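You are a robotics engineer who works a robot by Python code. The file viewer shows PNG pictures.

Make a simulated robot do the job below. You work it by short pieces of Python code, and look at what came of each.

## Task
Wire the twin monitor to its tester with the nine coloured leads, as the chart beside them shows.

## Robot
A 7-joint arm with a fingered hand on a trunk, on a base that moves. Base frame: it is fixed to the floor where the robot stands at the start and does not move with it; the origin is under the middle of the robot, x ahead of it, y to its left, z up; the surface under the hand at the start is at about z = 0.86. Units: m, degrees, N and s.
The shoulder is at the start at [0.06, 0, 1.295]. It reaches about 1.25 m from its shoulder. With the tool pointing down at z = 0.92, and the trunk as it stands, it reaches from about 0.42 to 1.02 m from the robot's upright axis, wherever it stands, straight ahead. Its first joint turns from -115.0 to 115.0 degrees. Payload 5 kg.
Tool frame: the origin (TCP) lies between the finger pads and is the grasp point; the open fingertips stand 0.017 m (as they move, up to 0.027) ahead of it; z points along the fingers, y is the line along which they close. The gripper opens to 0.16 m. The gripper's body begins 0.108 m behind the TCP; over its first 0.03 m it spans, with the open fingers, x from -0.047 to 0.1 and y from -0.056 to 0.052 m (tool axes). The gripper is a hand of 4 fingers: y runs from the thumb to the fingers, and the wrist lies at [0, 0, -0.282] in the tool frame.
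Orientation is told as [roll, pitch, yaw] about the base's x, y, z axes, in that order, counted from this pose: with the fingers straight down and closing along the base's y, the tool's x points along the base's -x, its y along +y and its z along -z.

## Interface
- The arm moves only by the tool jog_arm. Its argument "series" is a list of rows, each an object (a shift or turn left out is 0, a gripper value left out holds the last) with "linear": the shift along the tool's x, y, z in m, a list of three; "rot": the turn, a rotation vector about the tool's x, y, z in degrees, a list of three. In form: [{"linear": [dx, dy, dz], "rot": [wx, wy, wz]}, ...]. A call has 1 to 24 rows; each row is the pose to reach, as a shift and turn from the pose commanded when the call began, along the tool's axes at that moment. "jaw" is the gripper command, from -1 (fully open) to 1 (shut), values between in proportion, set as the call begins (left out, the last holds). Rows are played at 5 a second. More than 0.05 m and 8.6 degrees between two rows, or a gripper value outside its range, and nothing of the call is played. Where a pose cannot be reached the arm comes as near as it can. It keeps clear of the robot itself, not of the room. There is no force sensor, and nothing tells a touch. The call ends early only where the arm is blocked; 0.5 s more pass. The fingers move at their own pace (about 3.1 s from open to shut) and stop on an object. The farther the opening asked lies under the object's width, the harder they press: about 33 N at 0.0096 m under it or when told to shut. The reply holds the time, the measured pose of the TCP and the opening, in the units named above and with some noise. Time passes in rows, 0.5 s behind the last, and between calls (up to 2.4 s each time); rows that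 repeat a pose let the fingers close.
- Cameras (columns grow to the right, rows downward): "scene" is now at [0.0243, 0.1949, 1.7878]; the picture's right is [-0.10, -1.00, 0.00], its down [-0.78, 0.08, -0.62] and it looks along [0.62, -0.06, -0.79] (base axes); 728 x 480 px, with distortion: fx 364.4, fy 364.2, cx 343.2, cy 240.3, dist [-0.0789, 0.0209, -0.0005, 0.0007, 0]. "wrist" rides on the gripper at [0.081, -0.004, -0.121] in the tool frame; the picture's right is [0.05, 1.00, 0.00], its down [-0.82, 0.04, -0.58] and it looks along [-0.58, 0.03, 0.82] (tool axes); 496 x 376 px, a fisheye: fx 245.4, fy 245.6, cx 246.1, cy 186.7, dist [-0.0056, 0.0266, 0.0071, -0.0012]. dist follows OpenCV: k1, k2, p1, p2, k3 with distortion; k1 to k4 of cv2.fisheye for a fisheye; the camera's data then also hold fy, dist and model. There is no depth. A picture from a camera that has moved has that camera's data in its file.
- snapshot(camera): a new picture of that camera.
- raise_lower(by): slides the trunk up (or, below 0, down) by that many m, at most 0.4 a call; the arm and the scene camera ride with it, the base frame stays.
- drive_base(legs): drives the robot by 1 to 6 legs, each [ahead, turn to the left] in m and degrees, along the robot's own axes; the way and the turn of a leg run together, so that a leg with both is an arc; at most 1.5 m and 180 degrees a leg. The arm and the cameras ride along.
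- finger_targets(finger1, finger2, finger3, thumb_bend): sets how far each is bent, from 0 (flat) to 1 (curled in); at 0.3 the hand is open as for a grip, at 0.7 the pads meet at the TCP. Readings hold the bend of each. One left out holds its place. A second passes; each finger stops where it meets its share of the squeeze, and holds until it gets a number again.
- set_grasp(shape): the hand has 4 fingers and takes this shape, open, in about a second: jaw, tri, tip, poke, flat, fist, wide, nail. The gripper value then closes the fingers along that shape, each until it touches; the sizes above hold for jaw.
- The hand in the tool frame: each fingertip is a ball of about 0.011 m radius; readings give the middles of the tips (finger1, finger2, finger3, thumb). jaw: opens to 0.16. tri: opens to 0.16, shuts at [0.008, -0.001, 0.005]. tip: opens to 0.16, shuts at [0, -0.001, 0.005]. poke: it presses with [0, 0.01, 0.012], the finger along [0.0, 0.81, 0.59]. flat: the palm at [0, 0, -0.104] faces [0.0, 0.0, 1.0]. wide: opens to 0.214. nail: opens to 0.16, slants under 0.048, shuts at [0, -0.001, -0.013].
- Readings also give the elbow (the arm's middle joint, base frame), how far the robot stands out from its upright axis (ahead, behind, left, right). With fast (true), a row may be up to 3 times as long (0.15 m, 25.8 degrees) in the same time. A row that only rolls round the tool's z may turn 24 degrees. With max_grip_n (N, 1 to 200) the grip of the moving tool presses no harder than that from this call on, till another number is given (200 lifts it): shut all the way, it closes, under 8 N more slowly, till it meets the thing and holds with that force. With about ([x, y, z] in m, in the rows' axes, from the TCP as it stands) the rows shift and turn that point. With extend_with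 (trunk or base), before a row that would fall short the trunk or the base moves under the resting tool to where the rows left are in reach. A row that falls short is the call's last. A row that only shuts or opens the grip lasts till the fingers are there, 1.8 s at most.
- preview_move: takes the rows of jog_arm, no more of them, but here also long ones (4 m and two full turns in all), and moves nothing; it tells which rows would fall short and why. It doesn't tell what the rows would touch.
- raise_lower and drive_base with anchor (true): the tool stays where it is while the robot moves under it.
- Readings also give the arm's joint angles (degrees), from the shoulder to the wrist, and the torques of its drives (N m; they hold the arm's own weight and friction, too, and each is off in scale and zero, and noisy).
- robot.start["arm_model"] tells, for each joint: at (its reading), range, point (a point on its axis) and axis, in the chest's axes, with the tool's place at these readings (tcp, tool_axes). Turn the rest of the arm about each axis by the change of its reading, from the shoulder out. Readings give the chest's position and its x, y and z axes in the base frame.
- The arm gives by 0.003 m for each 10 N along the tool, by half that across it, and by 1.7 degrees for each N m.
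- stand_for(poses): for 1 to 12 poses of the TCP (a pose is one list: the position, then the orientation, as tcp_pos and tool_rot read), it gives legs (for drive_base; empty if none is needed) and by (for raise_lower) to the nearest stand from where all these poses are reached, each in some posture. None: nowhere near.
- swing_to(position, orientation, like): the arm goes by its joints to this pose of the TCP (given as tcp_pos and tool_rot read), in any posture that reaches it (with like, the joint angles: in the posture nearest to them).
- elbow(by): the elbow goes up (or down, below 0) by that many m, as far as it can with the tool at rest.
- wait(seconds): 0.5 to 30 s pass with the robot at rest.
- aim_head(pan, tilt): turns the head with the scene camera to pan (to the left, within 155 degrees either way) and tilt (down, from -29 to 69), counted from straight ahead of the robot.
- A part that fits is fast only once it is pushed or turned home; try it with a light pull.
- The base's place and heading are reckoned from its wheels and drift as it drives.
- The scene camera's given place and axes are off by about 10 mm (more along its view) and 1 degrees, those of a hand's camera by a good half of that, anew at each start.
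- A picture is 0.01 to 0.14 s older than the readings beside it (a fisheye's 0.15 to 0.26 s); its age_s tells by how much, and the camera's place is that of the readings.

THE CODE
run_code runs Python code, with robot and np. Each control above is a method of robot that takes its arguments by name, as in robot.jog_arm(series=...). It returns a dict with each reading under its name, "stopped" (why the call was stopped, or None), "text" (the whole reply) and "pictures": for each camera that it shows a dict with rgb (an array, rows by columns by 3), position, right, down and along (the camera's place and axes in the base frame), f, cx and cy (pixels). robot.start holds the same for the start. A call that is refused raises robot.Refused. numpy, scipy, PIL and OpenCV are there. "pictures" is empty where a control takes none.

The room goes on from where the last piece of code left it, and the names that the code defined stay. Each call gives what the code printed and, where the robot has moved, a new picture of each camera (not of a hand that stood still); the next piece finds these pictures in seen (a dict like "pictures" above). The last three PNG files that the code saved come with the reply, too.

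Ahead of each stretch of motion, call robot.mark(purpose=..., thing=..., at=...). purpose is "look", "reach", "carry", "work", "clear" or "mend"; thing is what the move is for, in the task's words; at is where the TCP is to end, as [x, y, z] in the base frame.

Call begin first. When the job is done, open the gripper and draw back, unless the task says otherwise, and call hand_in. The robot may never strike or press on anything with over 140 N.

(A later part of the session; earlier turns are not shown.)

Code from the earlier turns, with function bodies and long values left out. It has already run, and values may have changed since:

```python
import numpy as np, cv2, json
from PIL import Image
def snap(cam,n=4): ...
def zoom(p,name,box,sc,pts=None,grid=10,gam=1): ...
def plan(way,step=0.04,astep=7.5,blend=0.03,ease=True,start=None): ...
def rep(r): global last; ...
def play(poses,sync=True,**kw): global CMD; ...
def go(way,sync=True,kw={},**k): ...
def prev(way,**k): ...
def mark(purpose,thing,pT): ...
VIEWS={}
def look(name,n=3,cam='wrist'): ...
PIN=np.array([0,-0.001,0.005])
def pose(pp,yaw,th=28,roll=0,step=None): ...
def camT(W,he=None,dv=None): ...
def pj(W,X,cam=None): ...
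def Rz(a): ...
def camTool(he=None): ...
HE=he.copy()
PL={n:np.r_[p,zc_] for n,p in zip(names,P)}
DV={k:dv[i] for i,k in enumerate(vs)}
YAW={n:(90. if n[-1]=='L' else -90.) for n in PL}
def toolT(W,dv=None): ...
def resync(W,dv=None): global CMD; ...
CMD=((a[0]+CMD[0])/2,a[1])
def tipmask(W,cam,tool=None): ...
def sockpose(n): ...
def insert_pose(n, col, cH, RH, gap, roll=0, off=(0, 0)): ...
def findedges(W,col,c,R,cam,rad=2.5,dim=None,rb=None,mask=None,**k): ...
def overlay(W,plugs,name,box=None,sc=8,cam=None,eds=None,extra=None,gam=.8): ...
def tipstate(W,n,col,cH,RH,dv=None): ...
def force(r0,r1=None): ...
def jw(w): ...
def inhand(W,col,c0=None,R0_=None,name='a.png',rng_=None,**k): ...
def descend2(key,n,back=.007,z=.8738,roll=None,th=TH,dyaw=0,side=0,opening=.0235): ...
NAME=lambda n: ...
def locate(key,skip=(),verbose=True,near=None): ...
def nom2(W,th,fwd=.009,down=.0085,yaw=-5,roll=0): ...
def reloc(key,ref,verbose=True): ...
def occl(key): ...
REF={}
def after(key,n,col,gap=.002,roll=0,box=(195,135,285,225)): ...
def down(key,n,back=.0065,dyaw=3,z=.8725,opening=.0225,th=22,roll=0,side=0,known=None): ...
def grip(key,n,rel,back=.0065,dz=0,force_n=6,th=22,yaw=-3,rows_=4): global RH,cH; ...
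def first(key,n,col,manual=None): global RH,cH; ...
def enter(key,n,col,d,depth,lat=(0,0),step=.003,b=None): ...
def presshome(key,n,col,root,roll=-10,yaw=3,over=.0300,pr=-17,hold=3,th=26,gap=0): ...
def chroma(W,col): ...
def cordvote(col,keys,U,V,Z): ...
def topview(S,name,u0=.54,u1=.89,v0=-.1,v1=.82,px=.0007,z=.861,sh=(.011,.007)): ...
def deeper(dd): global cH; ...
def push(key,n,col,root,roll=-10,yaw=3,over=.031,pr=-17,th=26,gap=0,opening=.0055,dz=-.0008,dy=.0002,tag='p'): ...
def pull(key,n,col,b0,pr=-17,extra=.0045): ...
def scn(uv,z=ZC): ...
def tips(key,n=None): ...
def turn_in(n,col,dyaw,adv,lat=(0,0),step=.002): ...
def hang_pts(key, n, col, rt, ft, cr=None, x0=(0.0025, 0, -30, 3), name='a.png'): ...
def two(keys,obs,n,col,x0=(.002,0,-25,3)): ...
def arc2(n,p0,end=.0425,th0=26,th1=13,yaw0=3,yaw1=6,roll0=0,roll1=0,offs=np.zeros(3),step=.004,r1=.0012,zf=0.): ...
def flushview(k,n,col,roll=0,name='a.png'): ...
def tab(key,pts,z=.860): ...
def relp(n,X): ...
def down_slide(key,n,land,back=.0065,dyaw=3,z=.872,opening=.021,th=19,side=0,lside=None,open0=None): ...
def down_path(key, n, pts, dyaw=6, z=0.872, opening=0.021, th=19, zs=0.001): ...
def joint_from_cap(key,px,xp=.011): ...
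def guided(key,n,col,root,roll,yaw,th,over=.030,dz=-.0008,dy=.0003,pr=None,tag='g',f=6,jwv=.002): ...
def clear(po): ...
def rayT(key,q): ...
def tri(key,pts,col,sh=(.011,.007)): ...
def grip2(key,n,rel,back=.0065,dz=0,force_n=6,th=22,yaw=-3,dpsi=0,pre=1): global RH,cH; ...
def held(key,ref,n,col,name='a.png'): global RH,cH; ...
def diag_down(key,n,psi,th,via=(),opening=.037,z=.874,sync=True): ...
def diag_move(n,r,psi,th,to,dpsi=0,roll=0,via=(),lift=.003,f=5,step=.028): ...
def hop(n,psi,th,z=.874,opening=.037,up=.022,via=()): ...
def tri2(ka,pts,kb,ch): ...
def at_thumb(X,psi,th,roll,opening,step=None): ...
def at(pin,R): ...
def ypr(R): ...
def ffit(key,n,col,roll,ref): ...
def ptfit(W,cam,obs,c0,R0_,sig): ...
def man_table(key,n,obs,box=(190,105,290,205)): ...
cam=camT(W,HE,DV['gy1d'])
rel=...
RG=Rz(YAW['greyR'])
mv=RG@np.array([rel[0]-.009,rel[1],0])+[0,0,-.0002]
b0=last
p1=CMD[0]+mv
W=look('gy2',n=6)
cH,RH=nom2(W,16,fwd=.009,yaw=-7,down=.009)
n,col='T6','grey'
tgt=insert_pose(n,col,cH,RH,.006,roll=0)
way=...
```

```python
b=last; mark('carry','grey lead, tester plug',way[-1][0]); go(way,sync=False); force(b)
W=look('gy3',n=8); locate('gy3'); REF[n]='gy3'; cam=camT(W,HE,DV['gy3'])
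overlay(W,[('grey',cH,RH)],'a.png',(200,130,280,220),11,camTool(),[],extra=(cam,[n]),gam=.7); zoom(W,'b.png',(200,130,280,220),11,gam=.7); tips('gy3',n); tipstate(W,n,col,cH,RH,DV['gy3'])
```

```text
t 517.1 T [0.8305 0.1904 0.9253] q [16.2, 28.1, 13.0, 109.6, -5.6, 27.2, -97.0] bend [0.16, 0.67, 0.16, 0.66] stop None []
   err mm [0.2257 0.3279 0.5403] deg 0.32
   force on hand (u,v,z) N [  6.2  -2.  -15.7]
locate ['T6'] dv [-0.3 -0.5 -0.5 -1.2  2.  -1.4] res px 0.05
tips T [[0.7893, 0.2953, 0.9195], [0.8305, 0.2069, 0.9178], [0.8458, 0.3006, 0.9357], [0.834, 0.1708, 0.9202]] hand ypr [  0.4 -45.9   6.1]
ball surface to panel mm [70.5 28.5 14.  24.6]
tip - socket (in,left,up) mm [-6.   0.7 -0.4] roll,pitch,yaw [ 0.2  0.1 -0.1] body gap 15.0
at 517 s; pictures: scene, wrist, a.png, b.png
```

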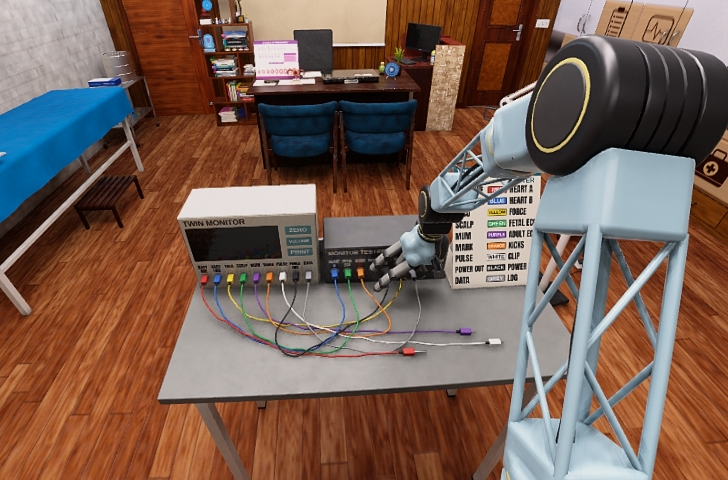

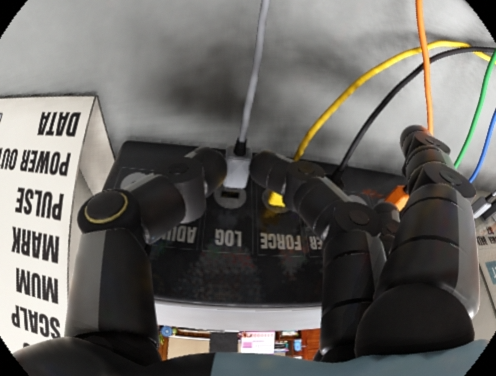

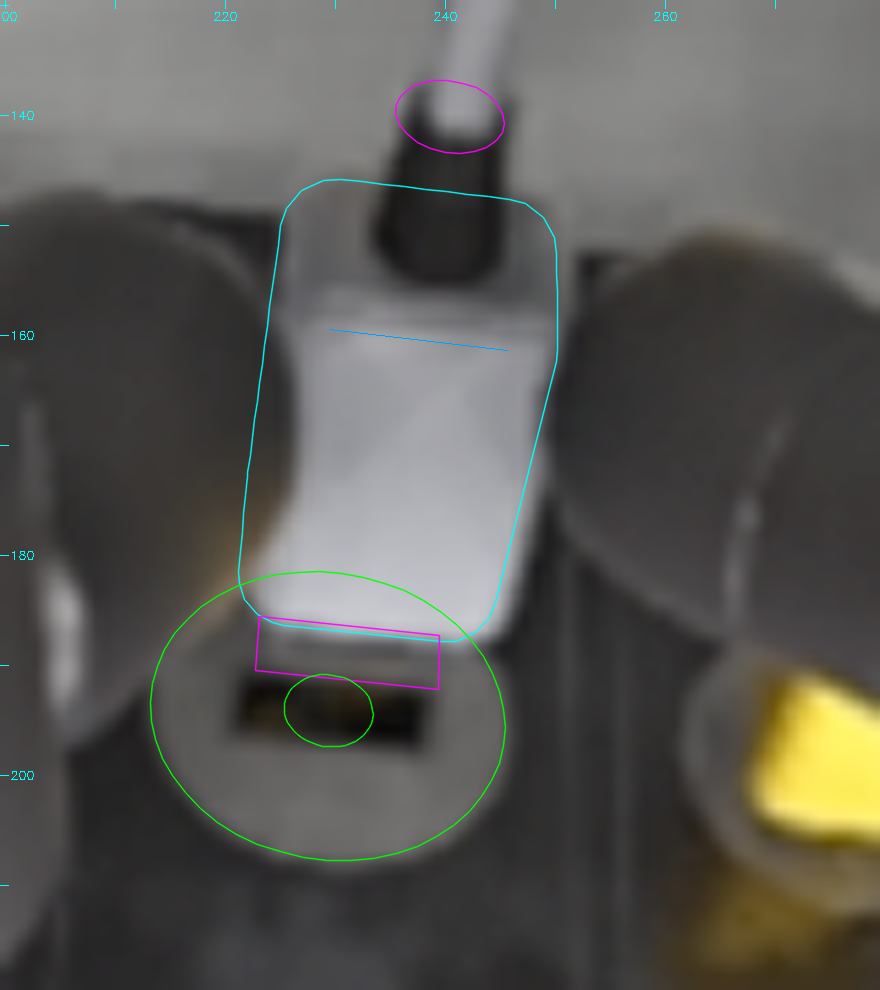

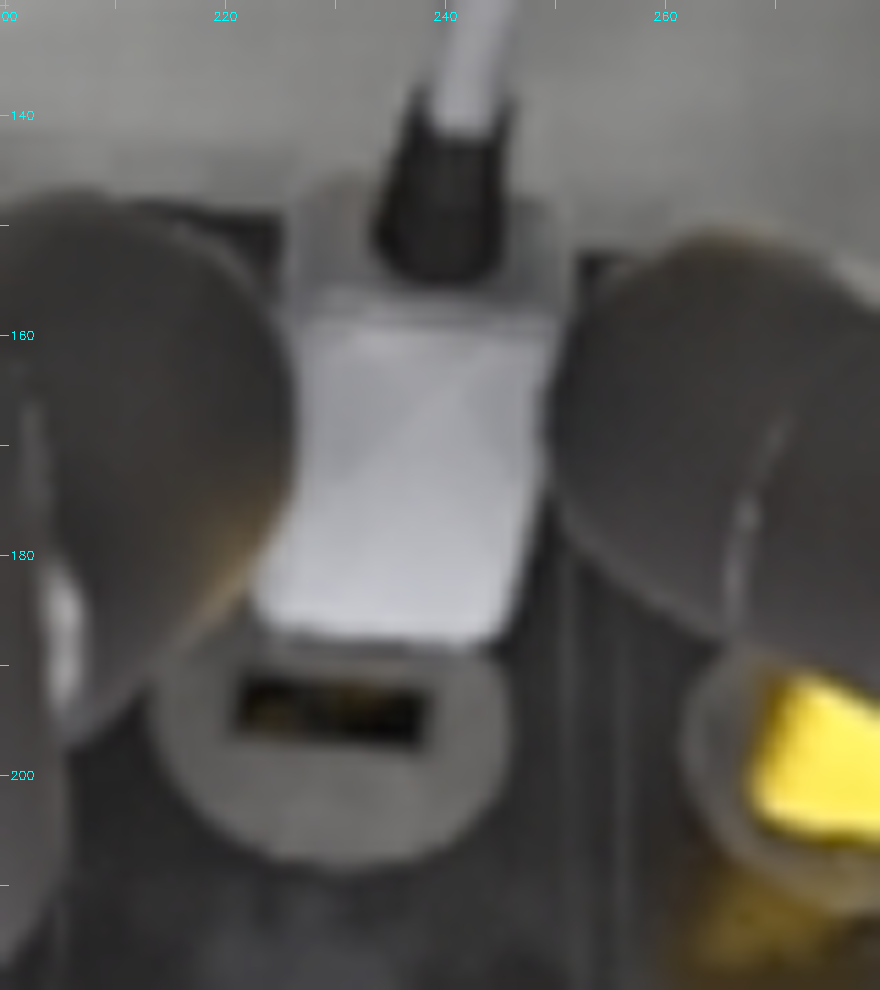

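```python
W=VIEWS['gy3']
c1,R1=inhand(W,'grey',cH,RH,sig=(.0012,.0012,.0012,4,4,3),name=None,rads=(2.5,2,1.5)); tipstate(W,n,col,c1,R1,DV['gy3'])
c2,R2=ptfit(W,camTool(),{'rt':(238.8,159.4,.7),'ft':(234.3,187.7),'ftl':(244.3,187.9),'ftr':(224,186,.6),'root':(241.8,139.7,1.5),'rtl':(250,161,1),'rbl':(250,148.7,.8),'rbr':(227.3,146.6,.8)},cH,RH,(.0012,.0012,.0008,4,3,3)); tipstate(W,n,col,c2,R2,DV['gy3'])
cam=camT(W,HE,DV['gy3']); box=(205,135,270,212)
A=overlay(W,[('grey',c1,R1)],None,box,10,camTool(),[findedges(W,col,c1,R1,camTool(),1.5,mask=tipmask(W,None))],gam=.7); B=overlay(W,[('grey',c2,R2)],None,box,10,camTool(),[],gam=.7)
s,Rs_=sockpose(n)
for im in(A,B):
    q=pj(W,s+np.array([[0,a*.00635,b*.0025] for a,b in((1,1),(1,-1),(-1,-1),(-1,1))])@Rs_.T,cam); cv2.polylines(im,[((q-box[:2]+.5)*10).astype(np.int32)],True,(0,255,0),1)
Image.fromarray(np.hstack([A,B])).save('a.png'); zoom(W,'b.png',(215,178,250,203),30,gam=.7,grid=2)
```

```text
fit grey n 28 res 0.13 d mm [-0.8  0.7  0.5] deg [-1.1 -1.2  0.1] tip sd [0.7 0.3 0.6]
  centre from pinch (plug axes) mm [ 7.7  1.2 -8. ] rpy in hand [  0.6 -15.1  -7.1] tip dist 36.2
tip - socket (in,left,up) mm [-6.8  1.4  0.6] roll,pitch,yaw [-0.8 -1.1 -0. ] body gap 15.8
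   res [-0.3  1.1 -0.4  0.1  0.7  0.5 -0.8  0.8 -0.6  0.8  0.8  0.3 -0.2 -1.8  0.6 -1.8  0.3  0.7 -0.8 -0.2 -0.   0.4]
tip - socket (in,left,up) mm [-5.6  2.  -1. ] roll,pitch,yaw [-0.5 -0.   1.1] body gap 14.6
at 517 s; pictures: a.png, b.png
```

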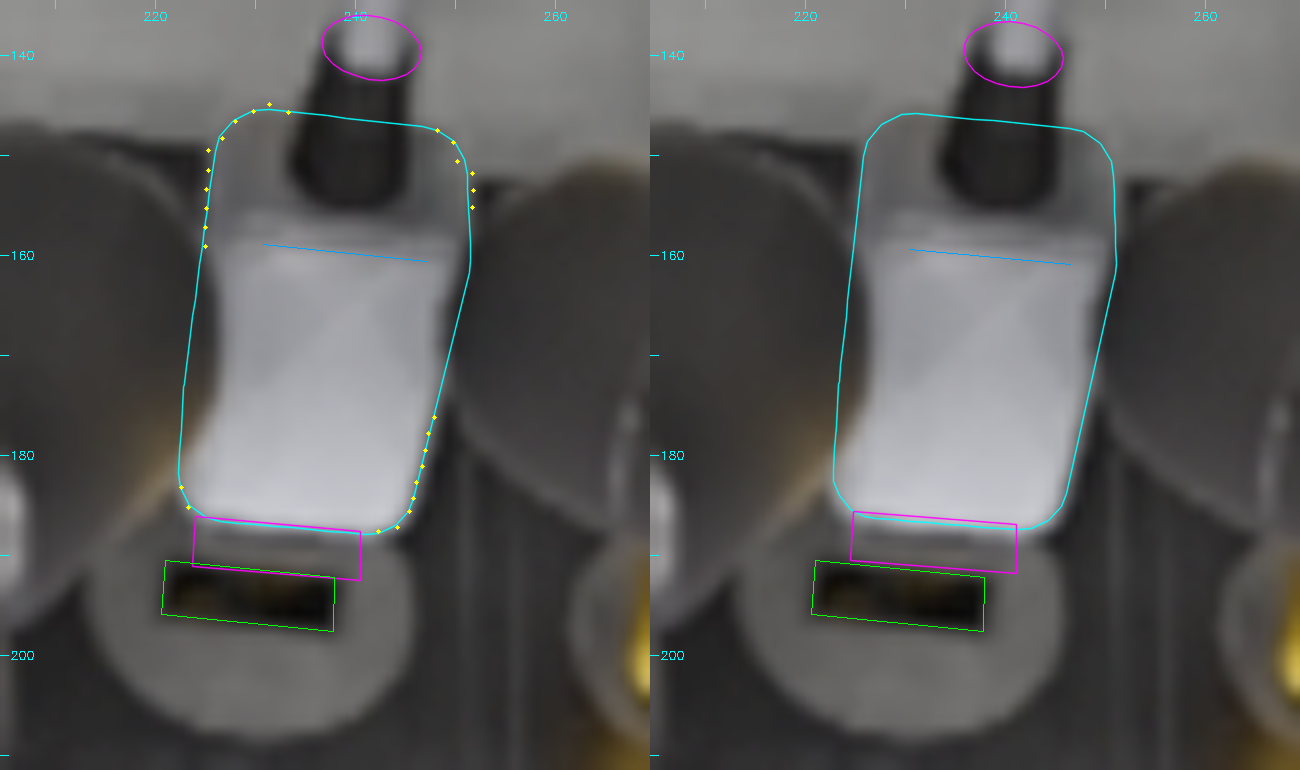

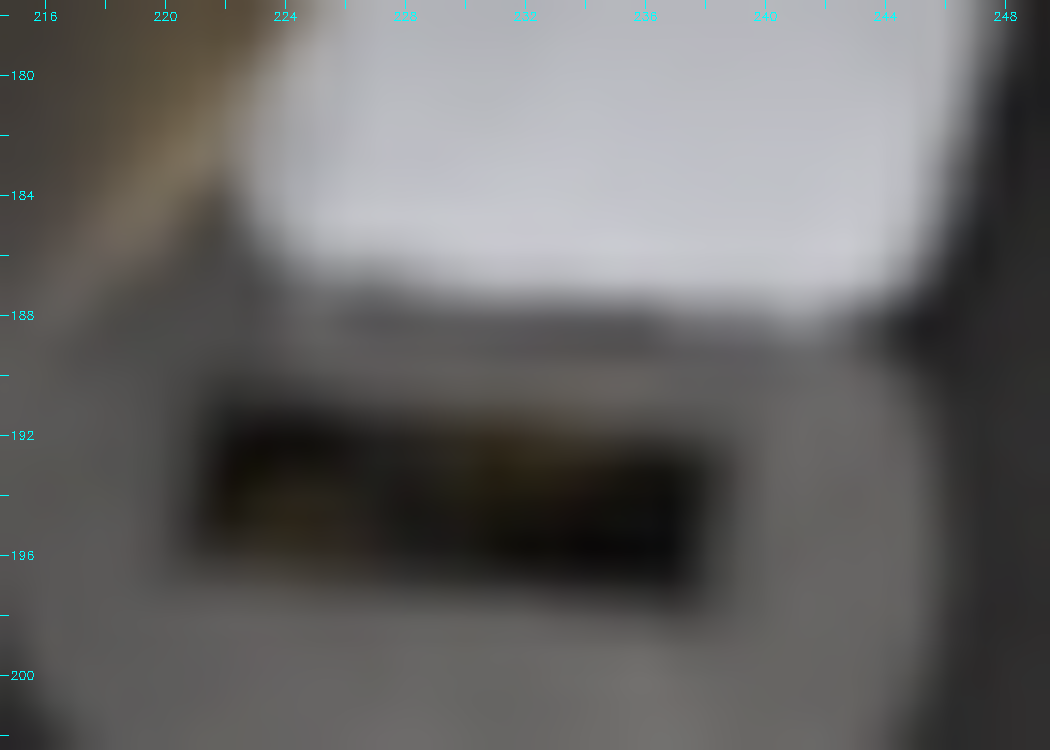

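```python
cH,RH=c1,R1
resync(VIEWS['gy3'],DV['gy3']); a=insert_pose(n,col,cH,RH,.0017,roll=0.3,off=(0,.0006)); print(ypr(a[1]),ypr(CMD[1]),((a[0]-CMD[0])*1000).round(1)); b0=last
mark('carry','grey lead, tester plug',a[0]); go([a+(.004,)],sync=False); force(b0)
def usb(key):
    global cH,RH
    W=look(key,n=8); dv=reloc(key,REF[n]); a=toolT(W,dv); cam=camT(W,HE,dv)
    cH,RH=inhand(W,col,cH,RH,sig=(.0008,.0008,.0008,2,2,2),name=None,rads=(2.5,2,1.5)); d,e=tipstate(W,n,col,cH,RH,dv); print('   tool-CMD',((a[0]-CMD[0])*1000).round(1))
    box=(205,135,270,210); A=overlay(W,[('grey',cH,RH)],None,box,10,camTool(),[findedges(W,col,cH,RH,camTool(),1.5,mask=tipmask(W,None))],gam=.7); s,Rs_=sockpose(n)
    q=pj(W,s+np.array([[0,a*.00635,b*.0025] for a,b in((1,1),(1,-1),(-1,-1),(-1,1))])@Rs_.T,cam); cv2.polylines(A,[((q-box[:2]+.5)*10).astype(np.int32)],True,(0,255,0),1); print('slot px',q.round(1).tolist())
    B=zoom(W,None,(217,175,247,205),25,gam=.7,grid=2); Image.fromarray(np.hstack([A,B])).save('a.png'); tips(key,n); return d,e
d,e=usb('gy4')
```

```text
[ 6.4 15.   1.5] [ 6.4 15.9  0.3] [ 5.3 -1.7  0.6]
t 518.0 T [0.8368 0.1908 0.9261] q [17.0, 29.1, 13.8, 107.7, -4.8, 29.5, -97.9] bend [0.15, 0.67, 0.15, 0.66] stop None []
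   err mm [1.0856 1.7667 1.0547] deg 0.19
   force on hand (u,v,z) N [-0.9 -0.3  2.1]
reloc gy4 on gy3 n 2500 corr 0.58 dv [-1.  -0.4  0.4 -2.9  0.3  0.9]
fit grey n 27 res 0.14 d mm [-0.6 -0.1  0.3] deg [-0.4 -0.6 -0.2] tip sd [0.5 0.3 0.6]
  centre from pinch (plug axes) mm [ 7.1  1.2 -7.8] rpy in hand [  0.3 -15.7  -7.3] tip dist 36.2
tip - socket (in,left,up) mm [-1.9 -0.2  1.1] roll,pitch,yaw [-0.5 -0.5 -0. ] body gap 10.9
   tool-CMD [ 0.4 -0.   0. ]
slot px [[240.8, 193.4], [240.8, 188.0], [223.5, 186.4], [223.2, 191.8]]
tips T [[0.7939, 0.2951, 0.923], [0.836, 0.2053, 0.9186], [0.8522, 0.2998, 0.9392], [0.8397, 0.1692, 0.9205]] hand ypr [  1.6 -44.9   5.4]
ball surface to panel mm [65.8 22.9  7.6 18.9]
at 518 s; pictures: scene, wrist, a.png
```

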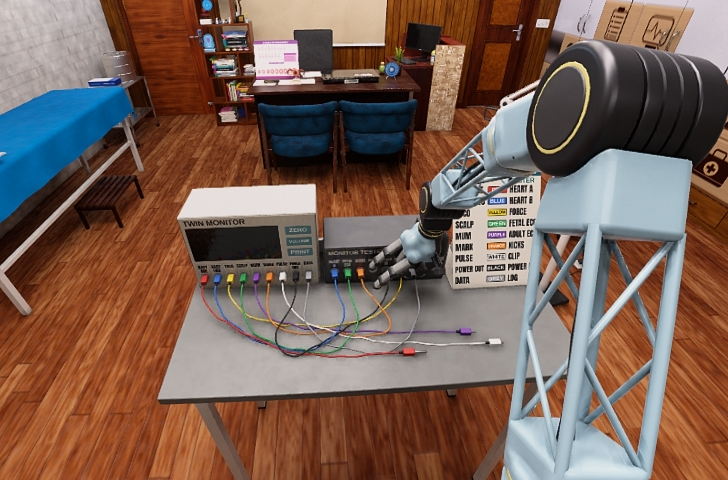

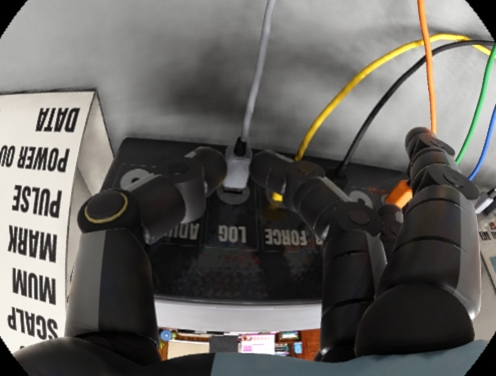

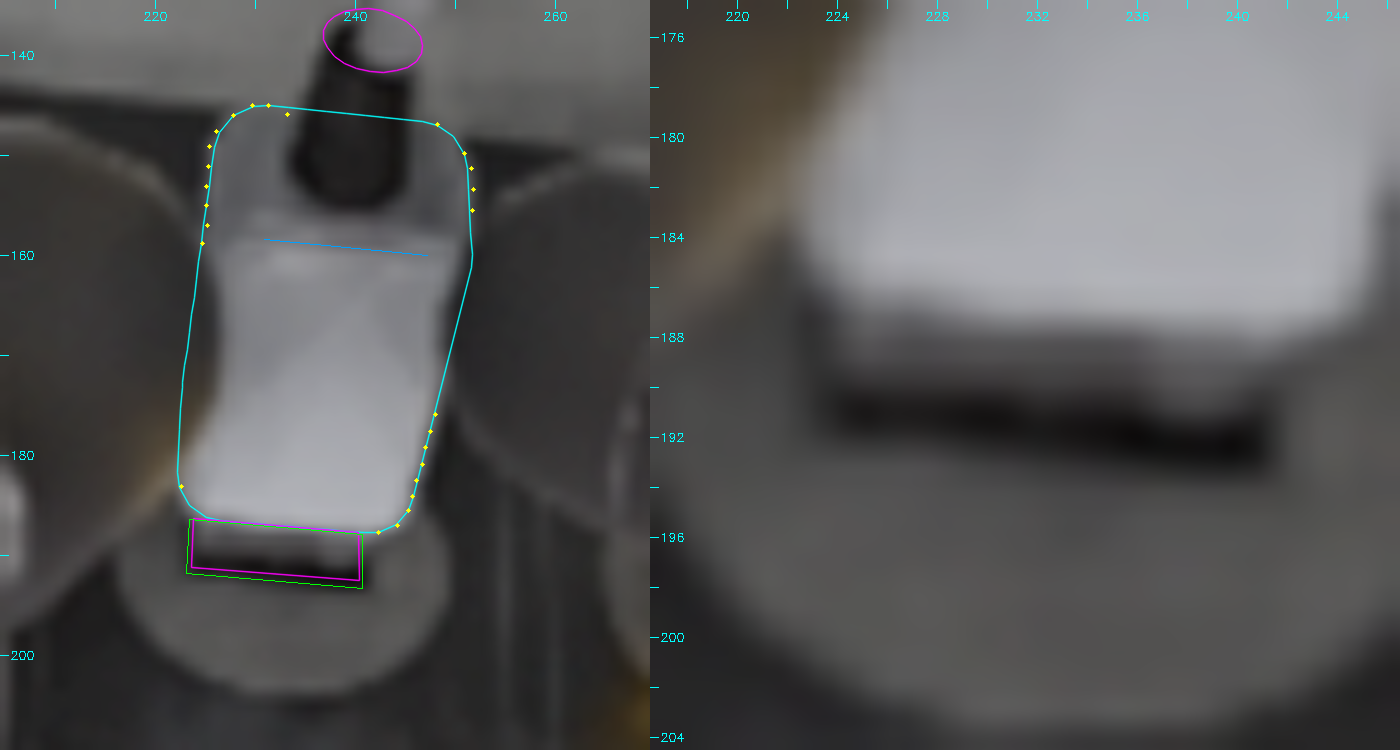

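```python
s,Rs_=sockpose(n); b0=last; l=np.array([0,0,-.0004])
po=[(CMD[0]+l+Rs_[:,0]*x,CMD[1]) for x in(.001,.0028,.0046)]
mark('carry','grey lead, tester plug',po[-1][0]); play(po,sync=False); force(b0); d,e=usb('gy5')
```

```text
t 519.0 T [0.8381 0.1886 0.9267] q [17.0, 29.4, 13.8, 107.2, -4.9, 29.7, -97.9] bend [0.15, 0.67, 0.15, 0.66] stop None []
   err mm [-2.2144 -0.4511  2.0547] deg 0.26
   force on hand (u,v,z) N [-2.2  0.1 -0.6]
reloc gy5 on gy3 n 2500 corr 0.58 dv [-0.5 -0.9  0.  -0.7 -0.1 -0.3]
fit grey n 24 res 0.18 d mm [-0.5 -0.   0.2] deg [ 0.1 -0.2  0.1] tip sd [0.5 0.3 0.6]
  centre from pinch (plug axes) mm [ 6.4  1.8 -7.4] rpy in hand [  0.3 -15.9  -7.2] tip dist 34.9
tip - socket (in,left,up) mm [ 0.3 -0.2  1.3] roll,pitch,yaw [-0.3 -0.8 -0. ] body gap 8.7
   tool-CMD [-1.5 -0.1  0.3]
slot px [[241.5, 191.3], [241.4, 185.8], [223.9, 184.3], [223.7, 189.7]]
tips T [[0.7968, 0.2951, 0.9231], [0.839, 0.2039, 0.9183], [0.854, 0.3012, 0.9391], [0.8423, 0.1691, 0.9203]] hand ypr [  1.8 -44.9   5.1]
ball surface to panel mm [63.  19.9  5.9 16.3]
at 519 s; pictures: scene, wrist, a.png
```

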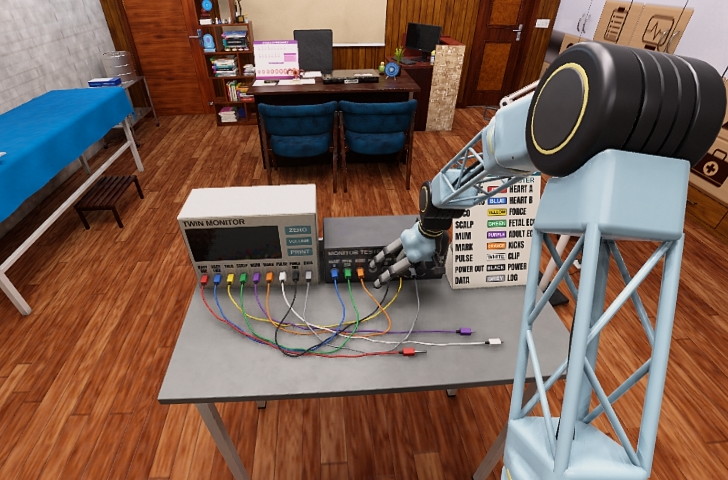

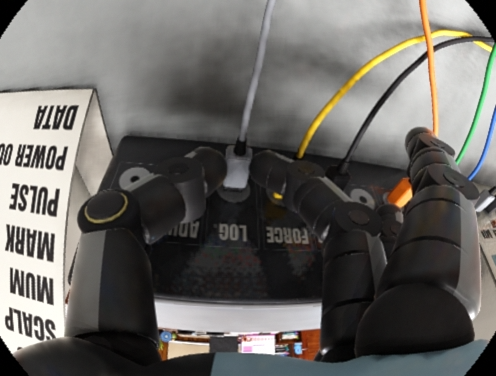

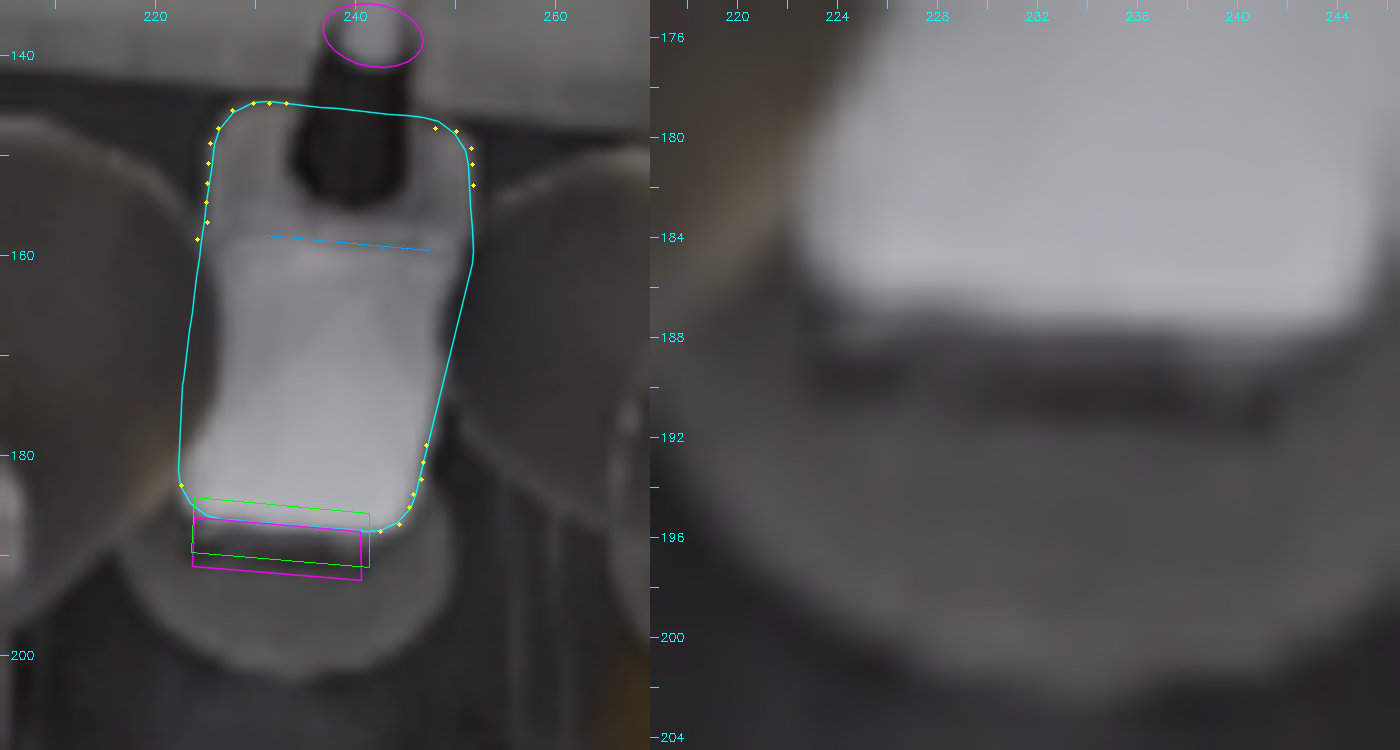

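```python
po=[(CMD[0]+Rs_[:,0]*x+[0,0,-.0002],CMD[1]) for x in(.0018,.0035)]
mark('carry','grey lead, tester plug',po[-1][0]); play(po,sync=False); force(b0); d,e=usb('gy6')
```

```text
t 519.8 T [0.8424 0.1893 0.9271] q [16.9, 29.7, 13.7, 106.6, -5.0, 30.1, -97.7] bend [0.26, 0.68, 0.25, 0.66] stop None []
   err mm [-1.4068  0.3065  2.6547] deg 0.26
   force on hand (u,v,z) N [-9.1 -1.2  2. ]
reloc gy6 on gy3 n 2500 corr 0.59 dv [-0.7  1.  -0.5 -2.1  1.4  0.9]
fit grey n 26 res 0.14 d mm [-0.6 -0.   0.1] deg [-0.2 -0.2  0.1] tip sd [0.5 0.3 0.5]
  centre from pinch (plug axes) mm [ 6.3  1.4 -8. ] rpy in hand [  0.  -16.1  -7.1] tip dist 35.7
tip - socket (in,left,up) mm [ 2.6 -0.2  1.9] roll,pitch,yaw [-0.7 -0.9  0.1] body gap 6.4
   tool-CMD [-2.1 -0.   1. ]
slot px [[242.0, 188.2], [242.0, 182.8], [224.3, 181.1], [224.0, 186.6]]
tips T [[0.8028, 0.2815, 0.9158], [0.8409, 0.2046, 0.9201], [0.8604, 0.289, 0.9301], [0.8452, 0.1691, 0.9208]] hand ypr [  1.6 -44.8   5.3]
ball surface to panel mm [56.8 18.  -0.7 13.4]
at 520 s; pictures: scene, wrist, a.png
```

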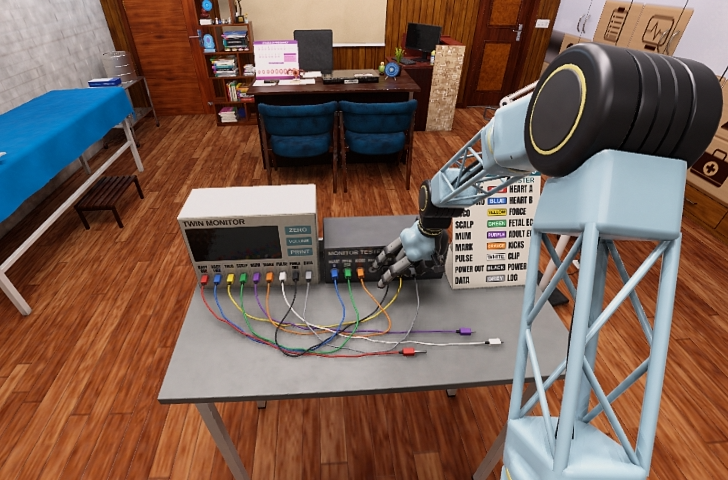

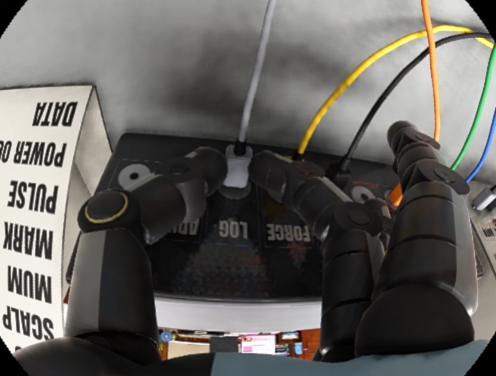

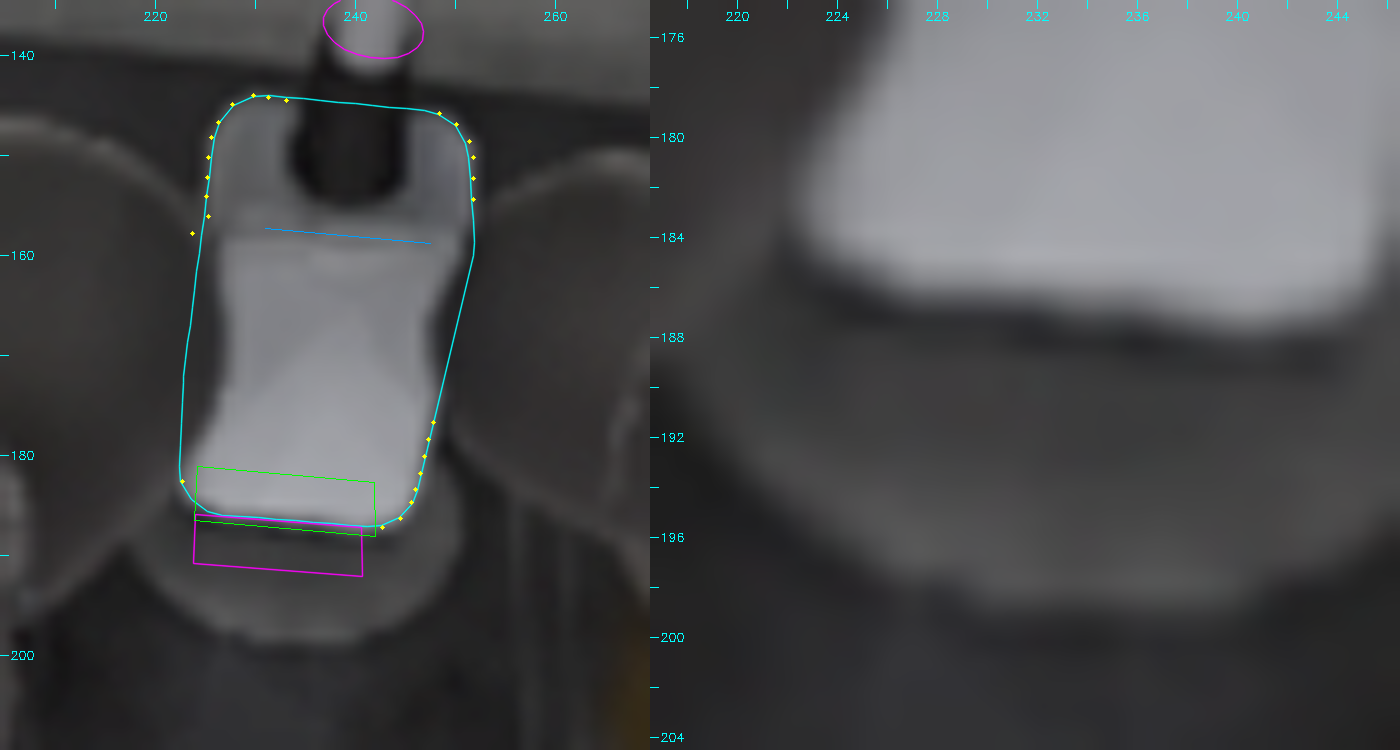

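```python
def unhand2(key,n,col,gap,roll,yaw,up,th,opening=.0175,shift=0.,side=0.,hold=1):
    s,Rs_=sockpose(n); a=toolT(VIEWS[key],DV[key]); dfl=a[0]-CMD[0]; pin=a[0]+a[1]@PIN
    rel=(CMD[0]+[min(0,dfl[0])*.6,shift*.7,0],CMD[1]); offs=np.array([0,dfl[1],dfl[2]])*.7
    w1=(rel[0]+[-.012,shift*.3,0],rel[1],.006); w2=pose(s+[-(gap+.028+.0125),side+(pin[1]-s[1])*.3,up]-offs,yaw,th,roll,step=.006)
    mark('reach',col+' lead, tester plug',w2[0])
    play([rel]*hold+plan([w1,w2],start=rel),sync=False,jaw=jw(opening),max_grip_n=30)
    k=key+'u'; W=look(k,n=6); dv=reloc(k,REF[n]); a=toolT(W,dv); print('pinch-socket',((a[0]+a[1]@PIN-s)*1000).round(1),'tool-CMD',((a[0]-CMD[0])*1000).round(1))
    cam=camT(W,HE,dv); box=(200,150,280,230); c=s-Rs_[:,0]*(gap+.014)
    Image.fromarray(np.hstack([overlay(W,[(col,c,Rs_)],None,box,9,cam,[],extra=(cam,[n]),gam=.7),zoom(W,None,box,9,gam=.7)])).save('a.png')
unhand2('gy6',n,col,.005,roll=6,yaw=5,up=-.002,th=18,opening=.0175,shift=-.0014,side=-.0005); force(b0)
```

```text
t 521.7 T [0.8235 0.187  0.9136] q [22.9, 29.0, 17.9, 111.7, 2.3, 24.0, -103.9] bend [0.03, 0.66, 0.01, 0.66] stop None []
   err mm [ 0.8519 -1.1125  0.4831] deg 0.24
reloc gy6u on gy3 n 2500 corr 0.61 dv [-0.1 -0.1  0.5 -1.3 -0.4 -1. ]
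pinch-socket [-44.8   0.2  -1.9] tool-CMD [0.7 0.7 0.7]
   force on hand (u,v,z) N [-0.1 -0.7  0.5]
at 522 s; pictures: scene, wrist, a.png
```

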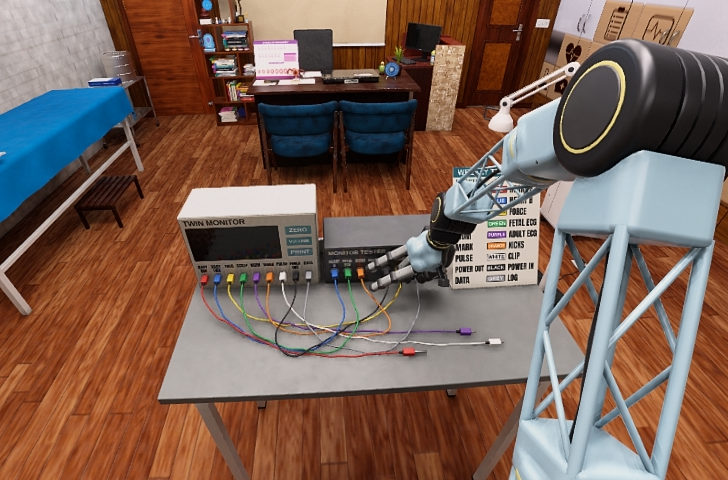

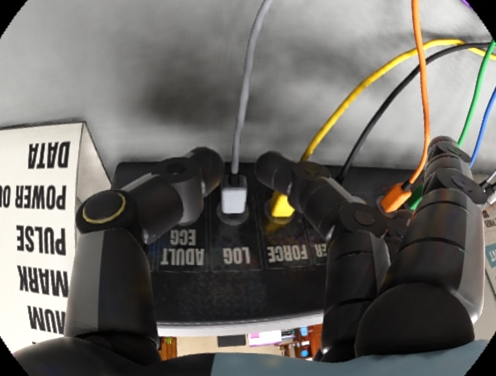

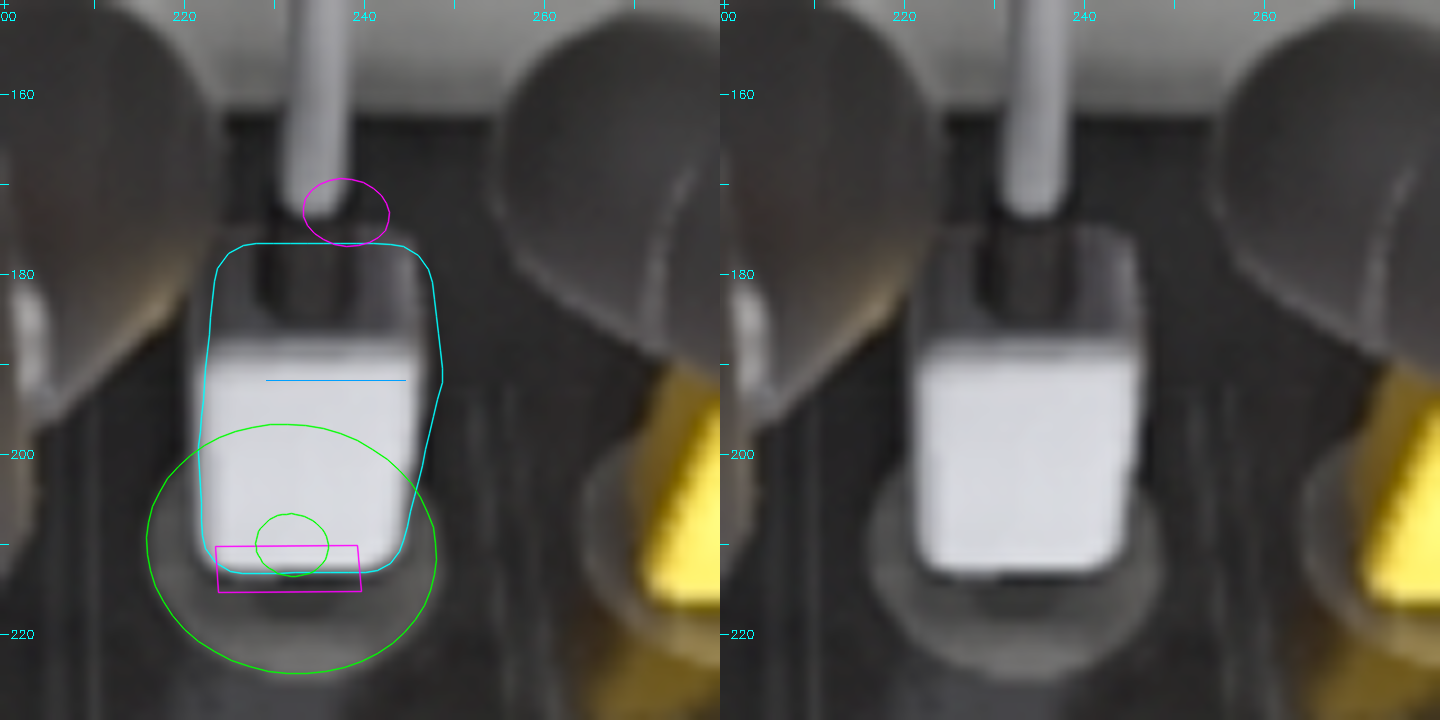

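```python
xh,root=hang_pts('gy6u',n,col,(234,190),(233.2,213),(234.2,172),x0=(.004,0,-3,2),name='c.png')
b0=guided('gy6u',n,col,root,7,5,18,over=.0295,dz=-.0006,pr=0); flushview('gy6ug',n,col,roll=0,name='b.png'); tips('gy6ug',n)
```

```text
hang: pin in 3.3 mm, roll -0.7 pitch -1.8 yaw 3.4 off [0.1 0. ] cord root - socket [-42.4  -2.   -1.3] res [ 0.1 -0.3 -0.4  0.1 -0.2 -0.2  0.1  0.2  0.3  0.  -0.1  0.8]
t 523.8 T [0.8318 0.1868 0.9153] q [23.3, 30.0, 18.4, 109.8, 2.6, 25.6, -103.9] bend [0.23, 0.7, 0.23, 0.69] stop None []
   err mm [-6.8835 -1.4761  0.6129] deg 0.61
   force on hand (u,v,z) N [-25.1  -0.9   5.2]
   tool-CMD [-6.9 -1.1 -0.2] pinch-socket [-36.5  -1.3  -1.3] tips 24.6
   gy6ug front face (in,left,up) [ 1.   0.8 -0.2] rpy [3.1 0.1 3. ]
tips T [[0.7955, 0.2846, 0.9149], [0.833, 0.1983, 0.9095], [0.8538, 0.2871, 0.9322], [0.8339, 0.1735, 0.9092]] hand ypr [  9.8 -47.1  -2.7]
ball surface to panel mm [64.2 25.9  5.9 24.7]
at 524 s; pictures: scene, wrist, c.png, a.png, b.png
```

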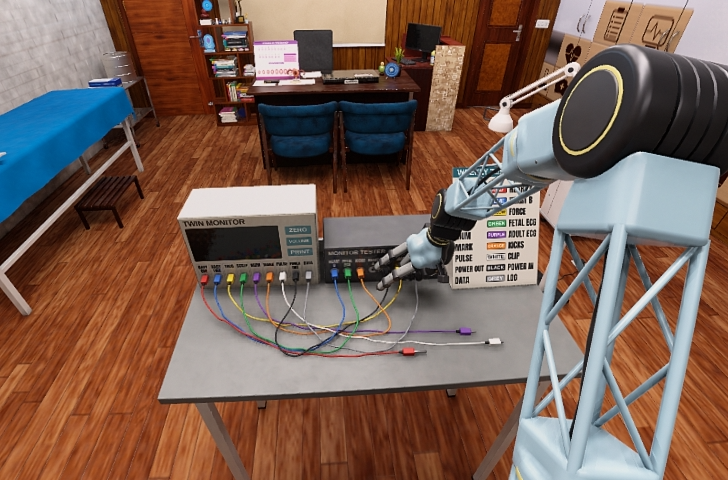

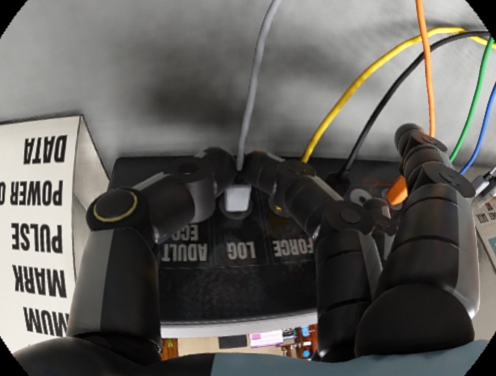

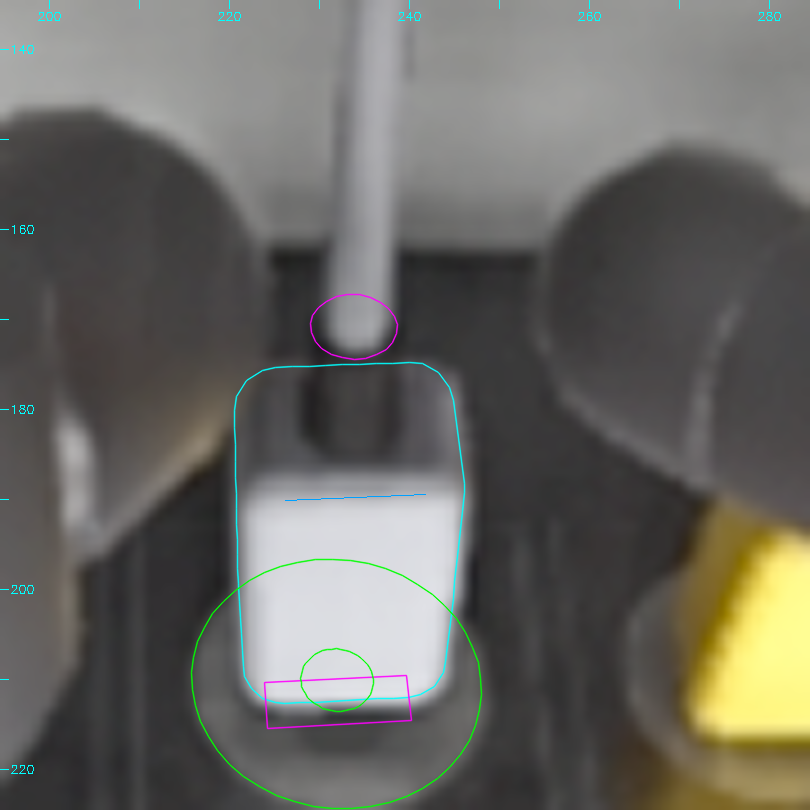

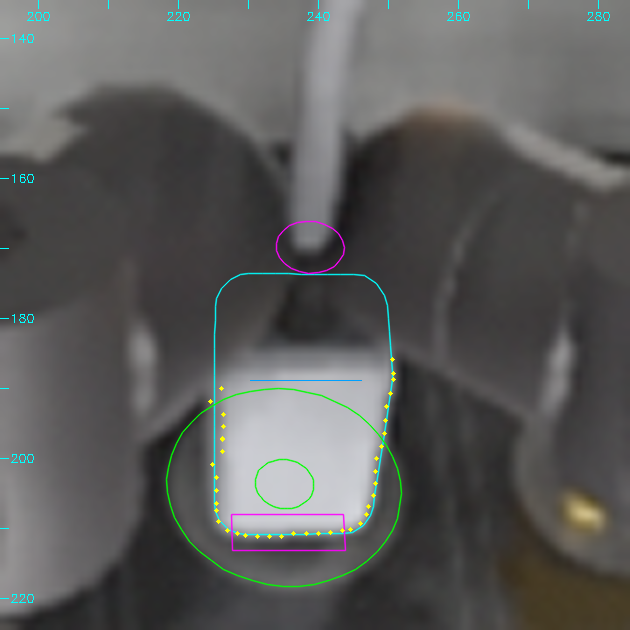

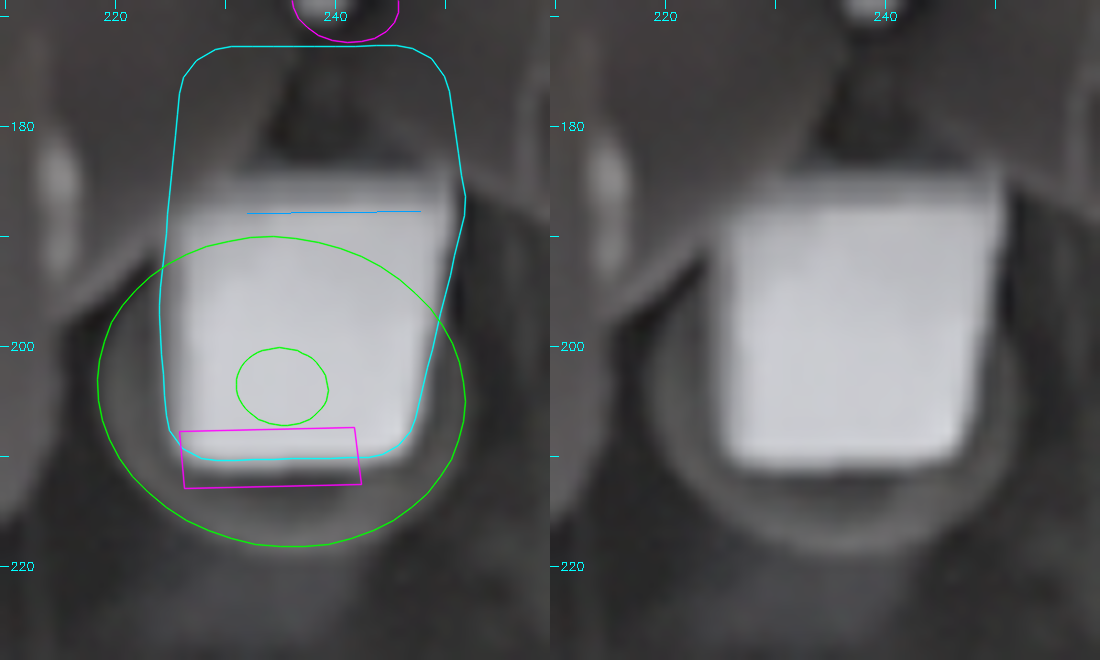

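```python
pull('gy6ug',n,col,b0,pr=0,extra=.0045); flushview('gy6ugq',n,col,roll=0,name='b.png')
S=snap('scene',6); topview(S,'c.png',u0=.53,u1=.89,v0=-.1,v1=.6,px=.0005)
```

```text
t 524.7 T [0.8301 0.1878 0.9159] q [23.9, 29.5, 18.9, 110.8, 2.7, 24.5, -104.4] bend [0.26, 0.7, 0.26, 0.69] stop None []
   err mm [ 2.8619 -0.5055  1.2129] deg 0.65
   force on hand (u,v,z) N [ 9.9  0.5 -5. ]
   tool-CMD [ 3.4 -1.  -0.1] pinch-socket [-37.5  -1.2  -1.2] tips 24.6
   gy6ugq front face (in,left,up) [ 1.3  0.5 -0.1] rpy [ 1.8 -0.1  2. ]
at 525 s; pictures: scene, wrist, a.png, b.png, c.png
```

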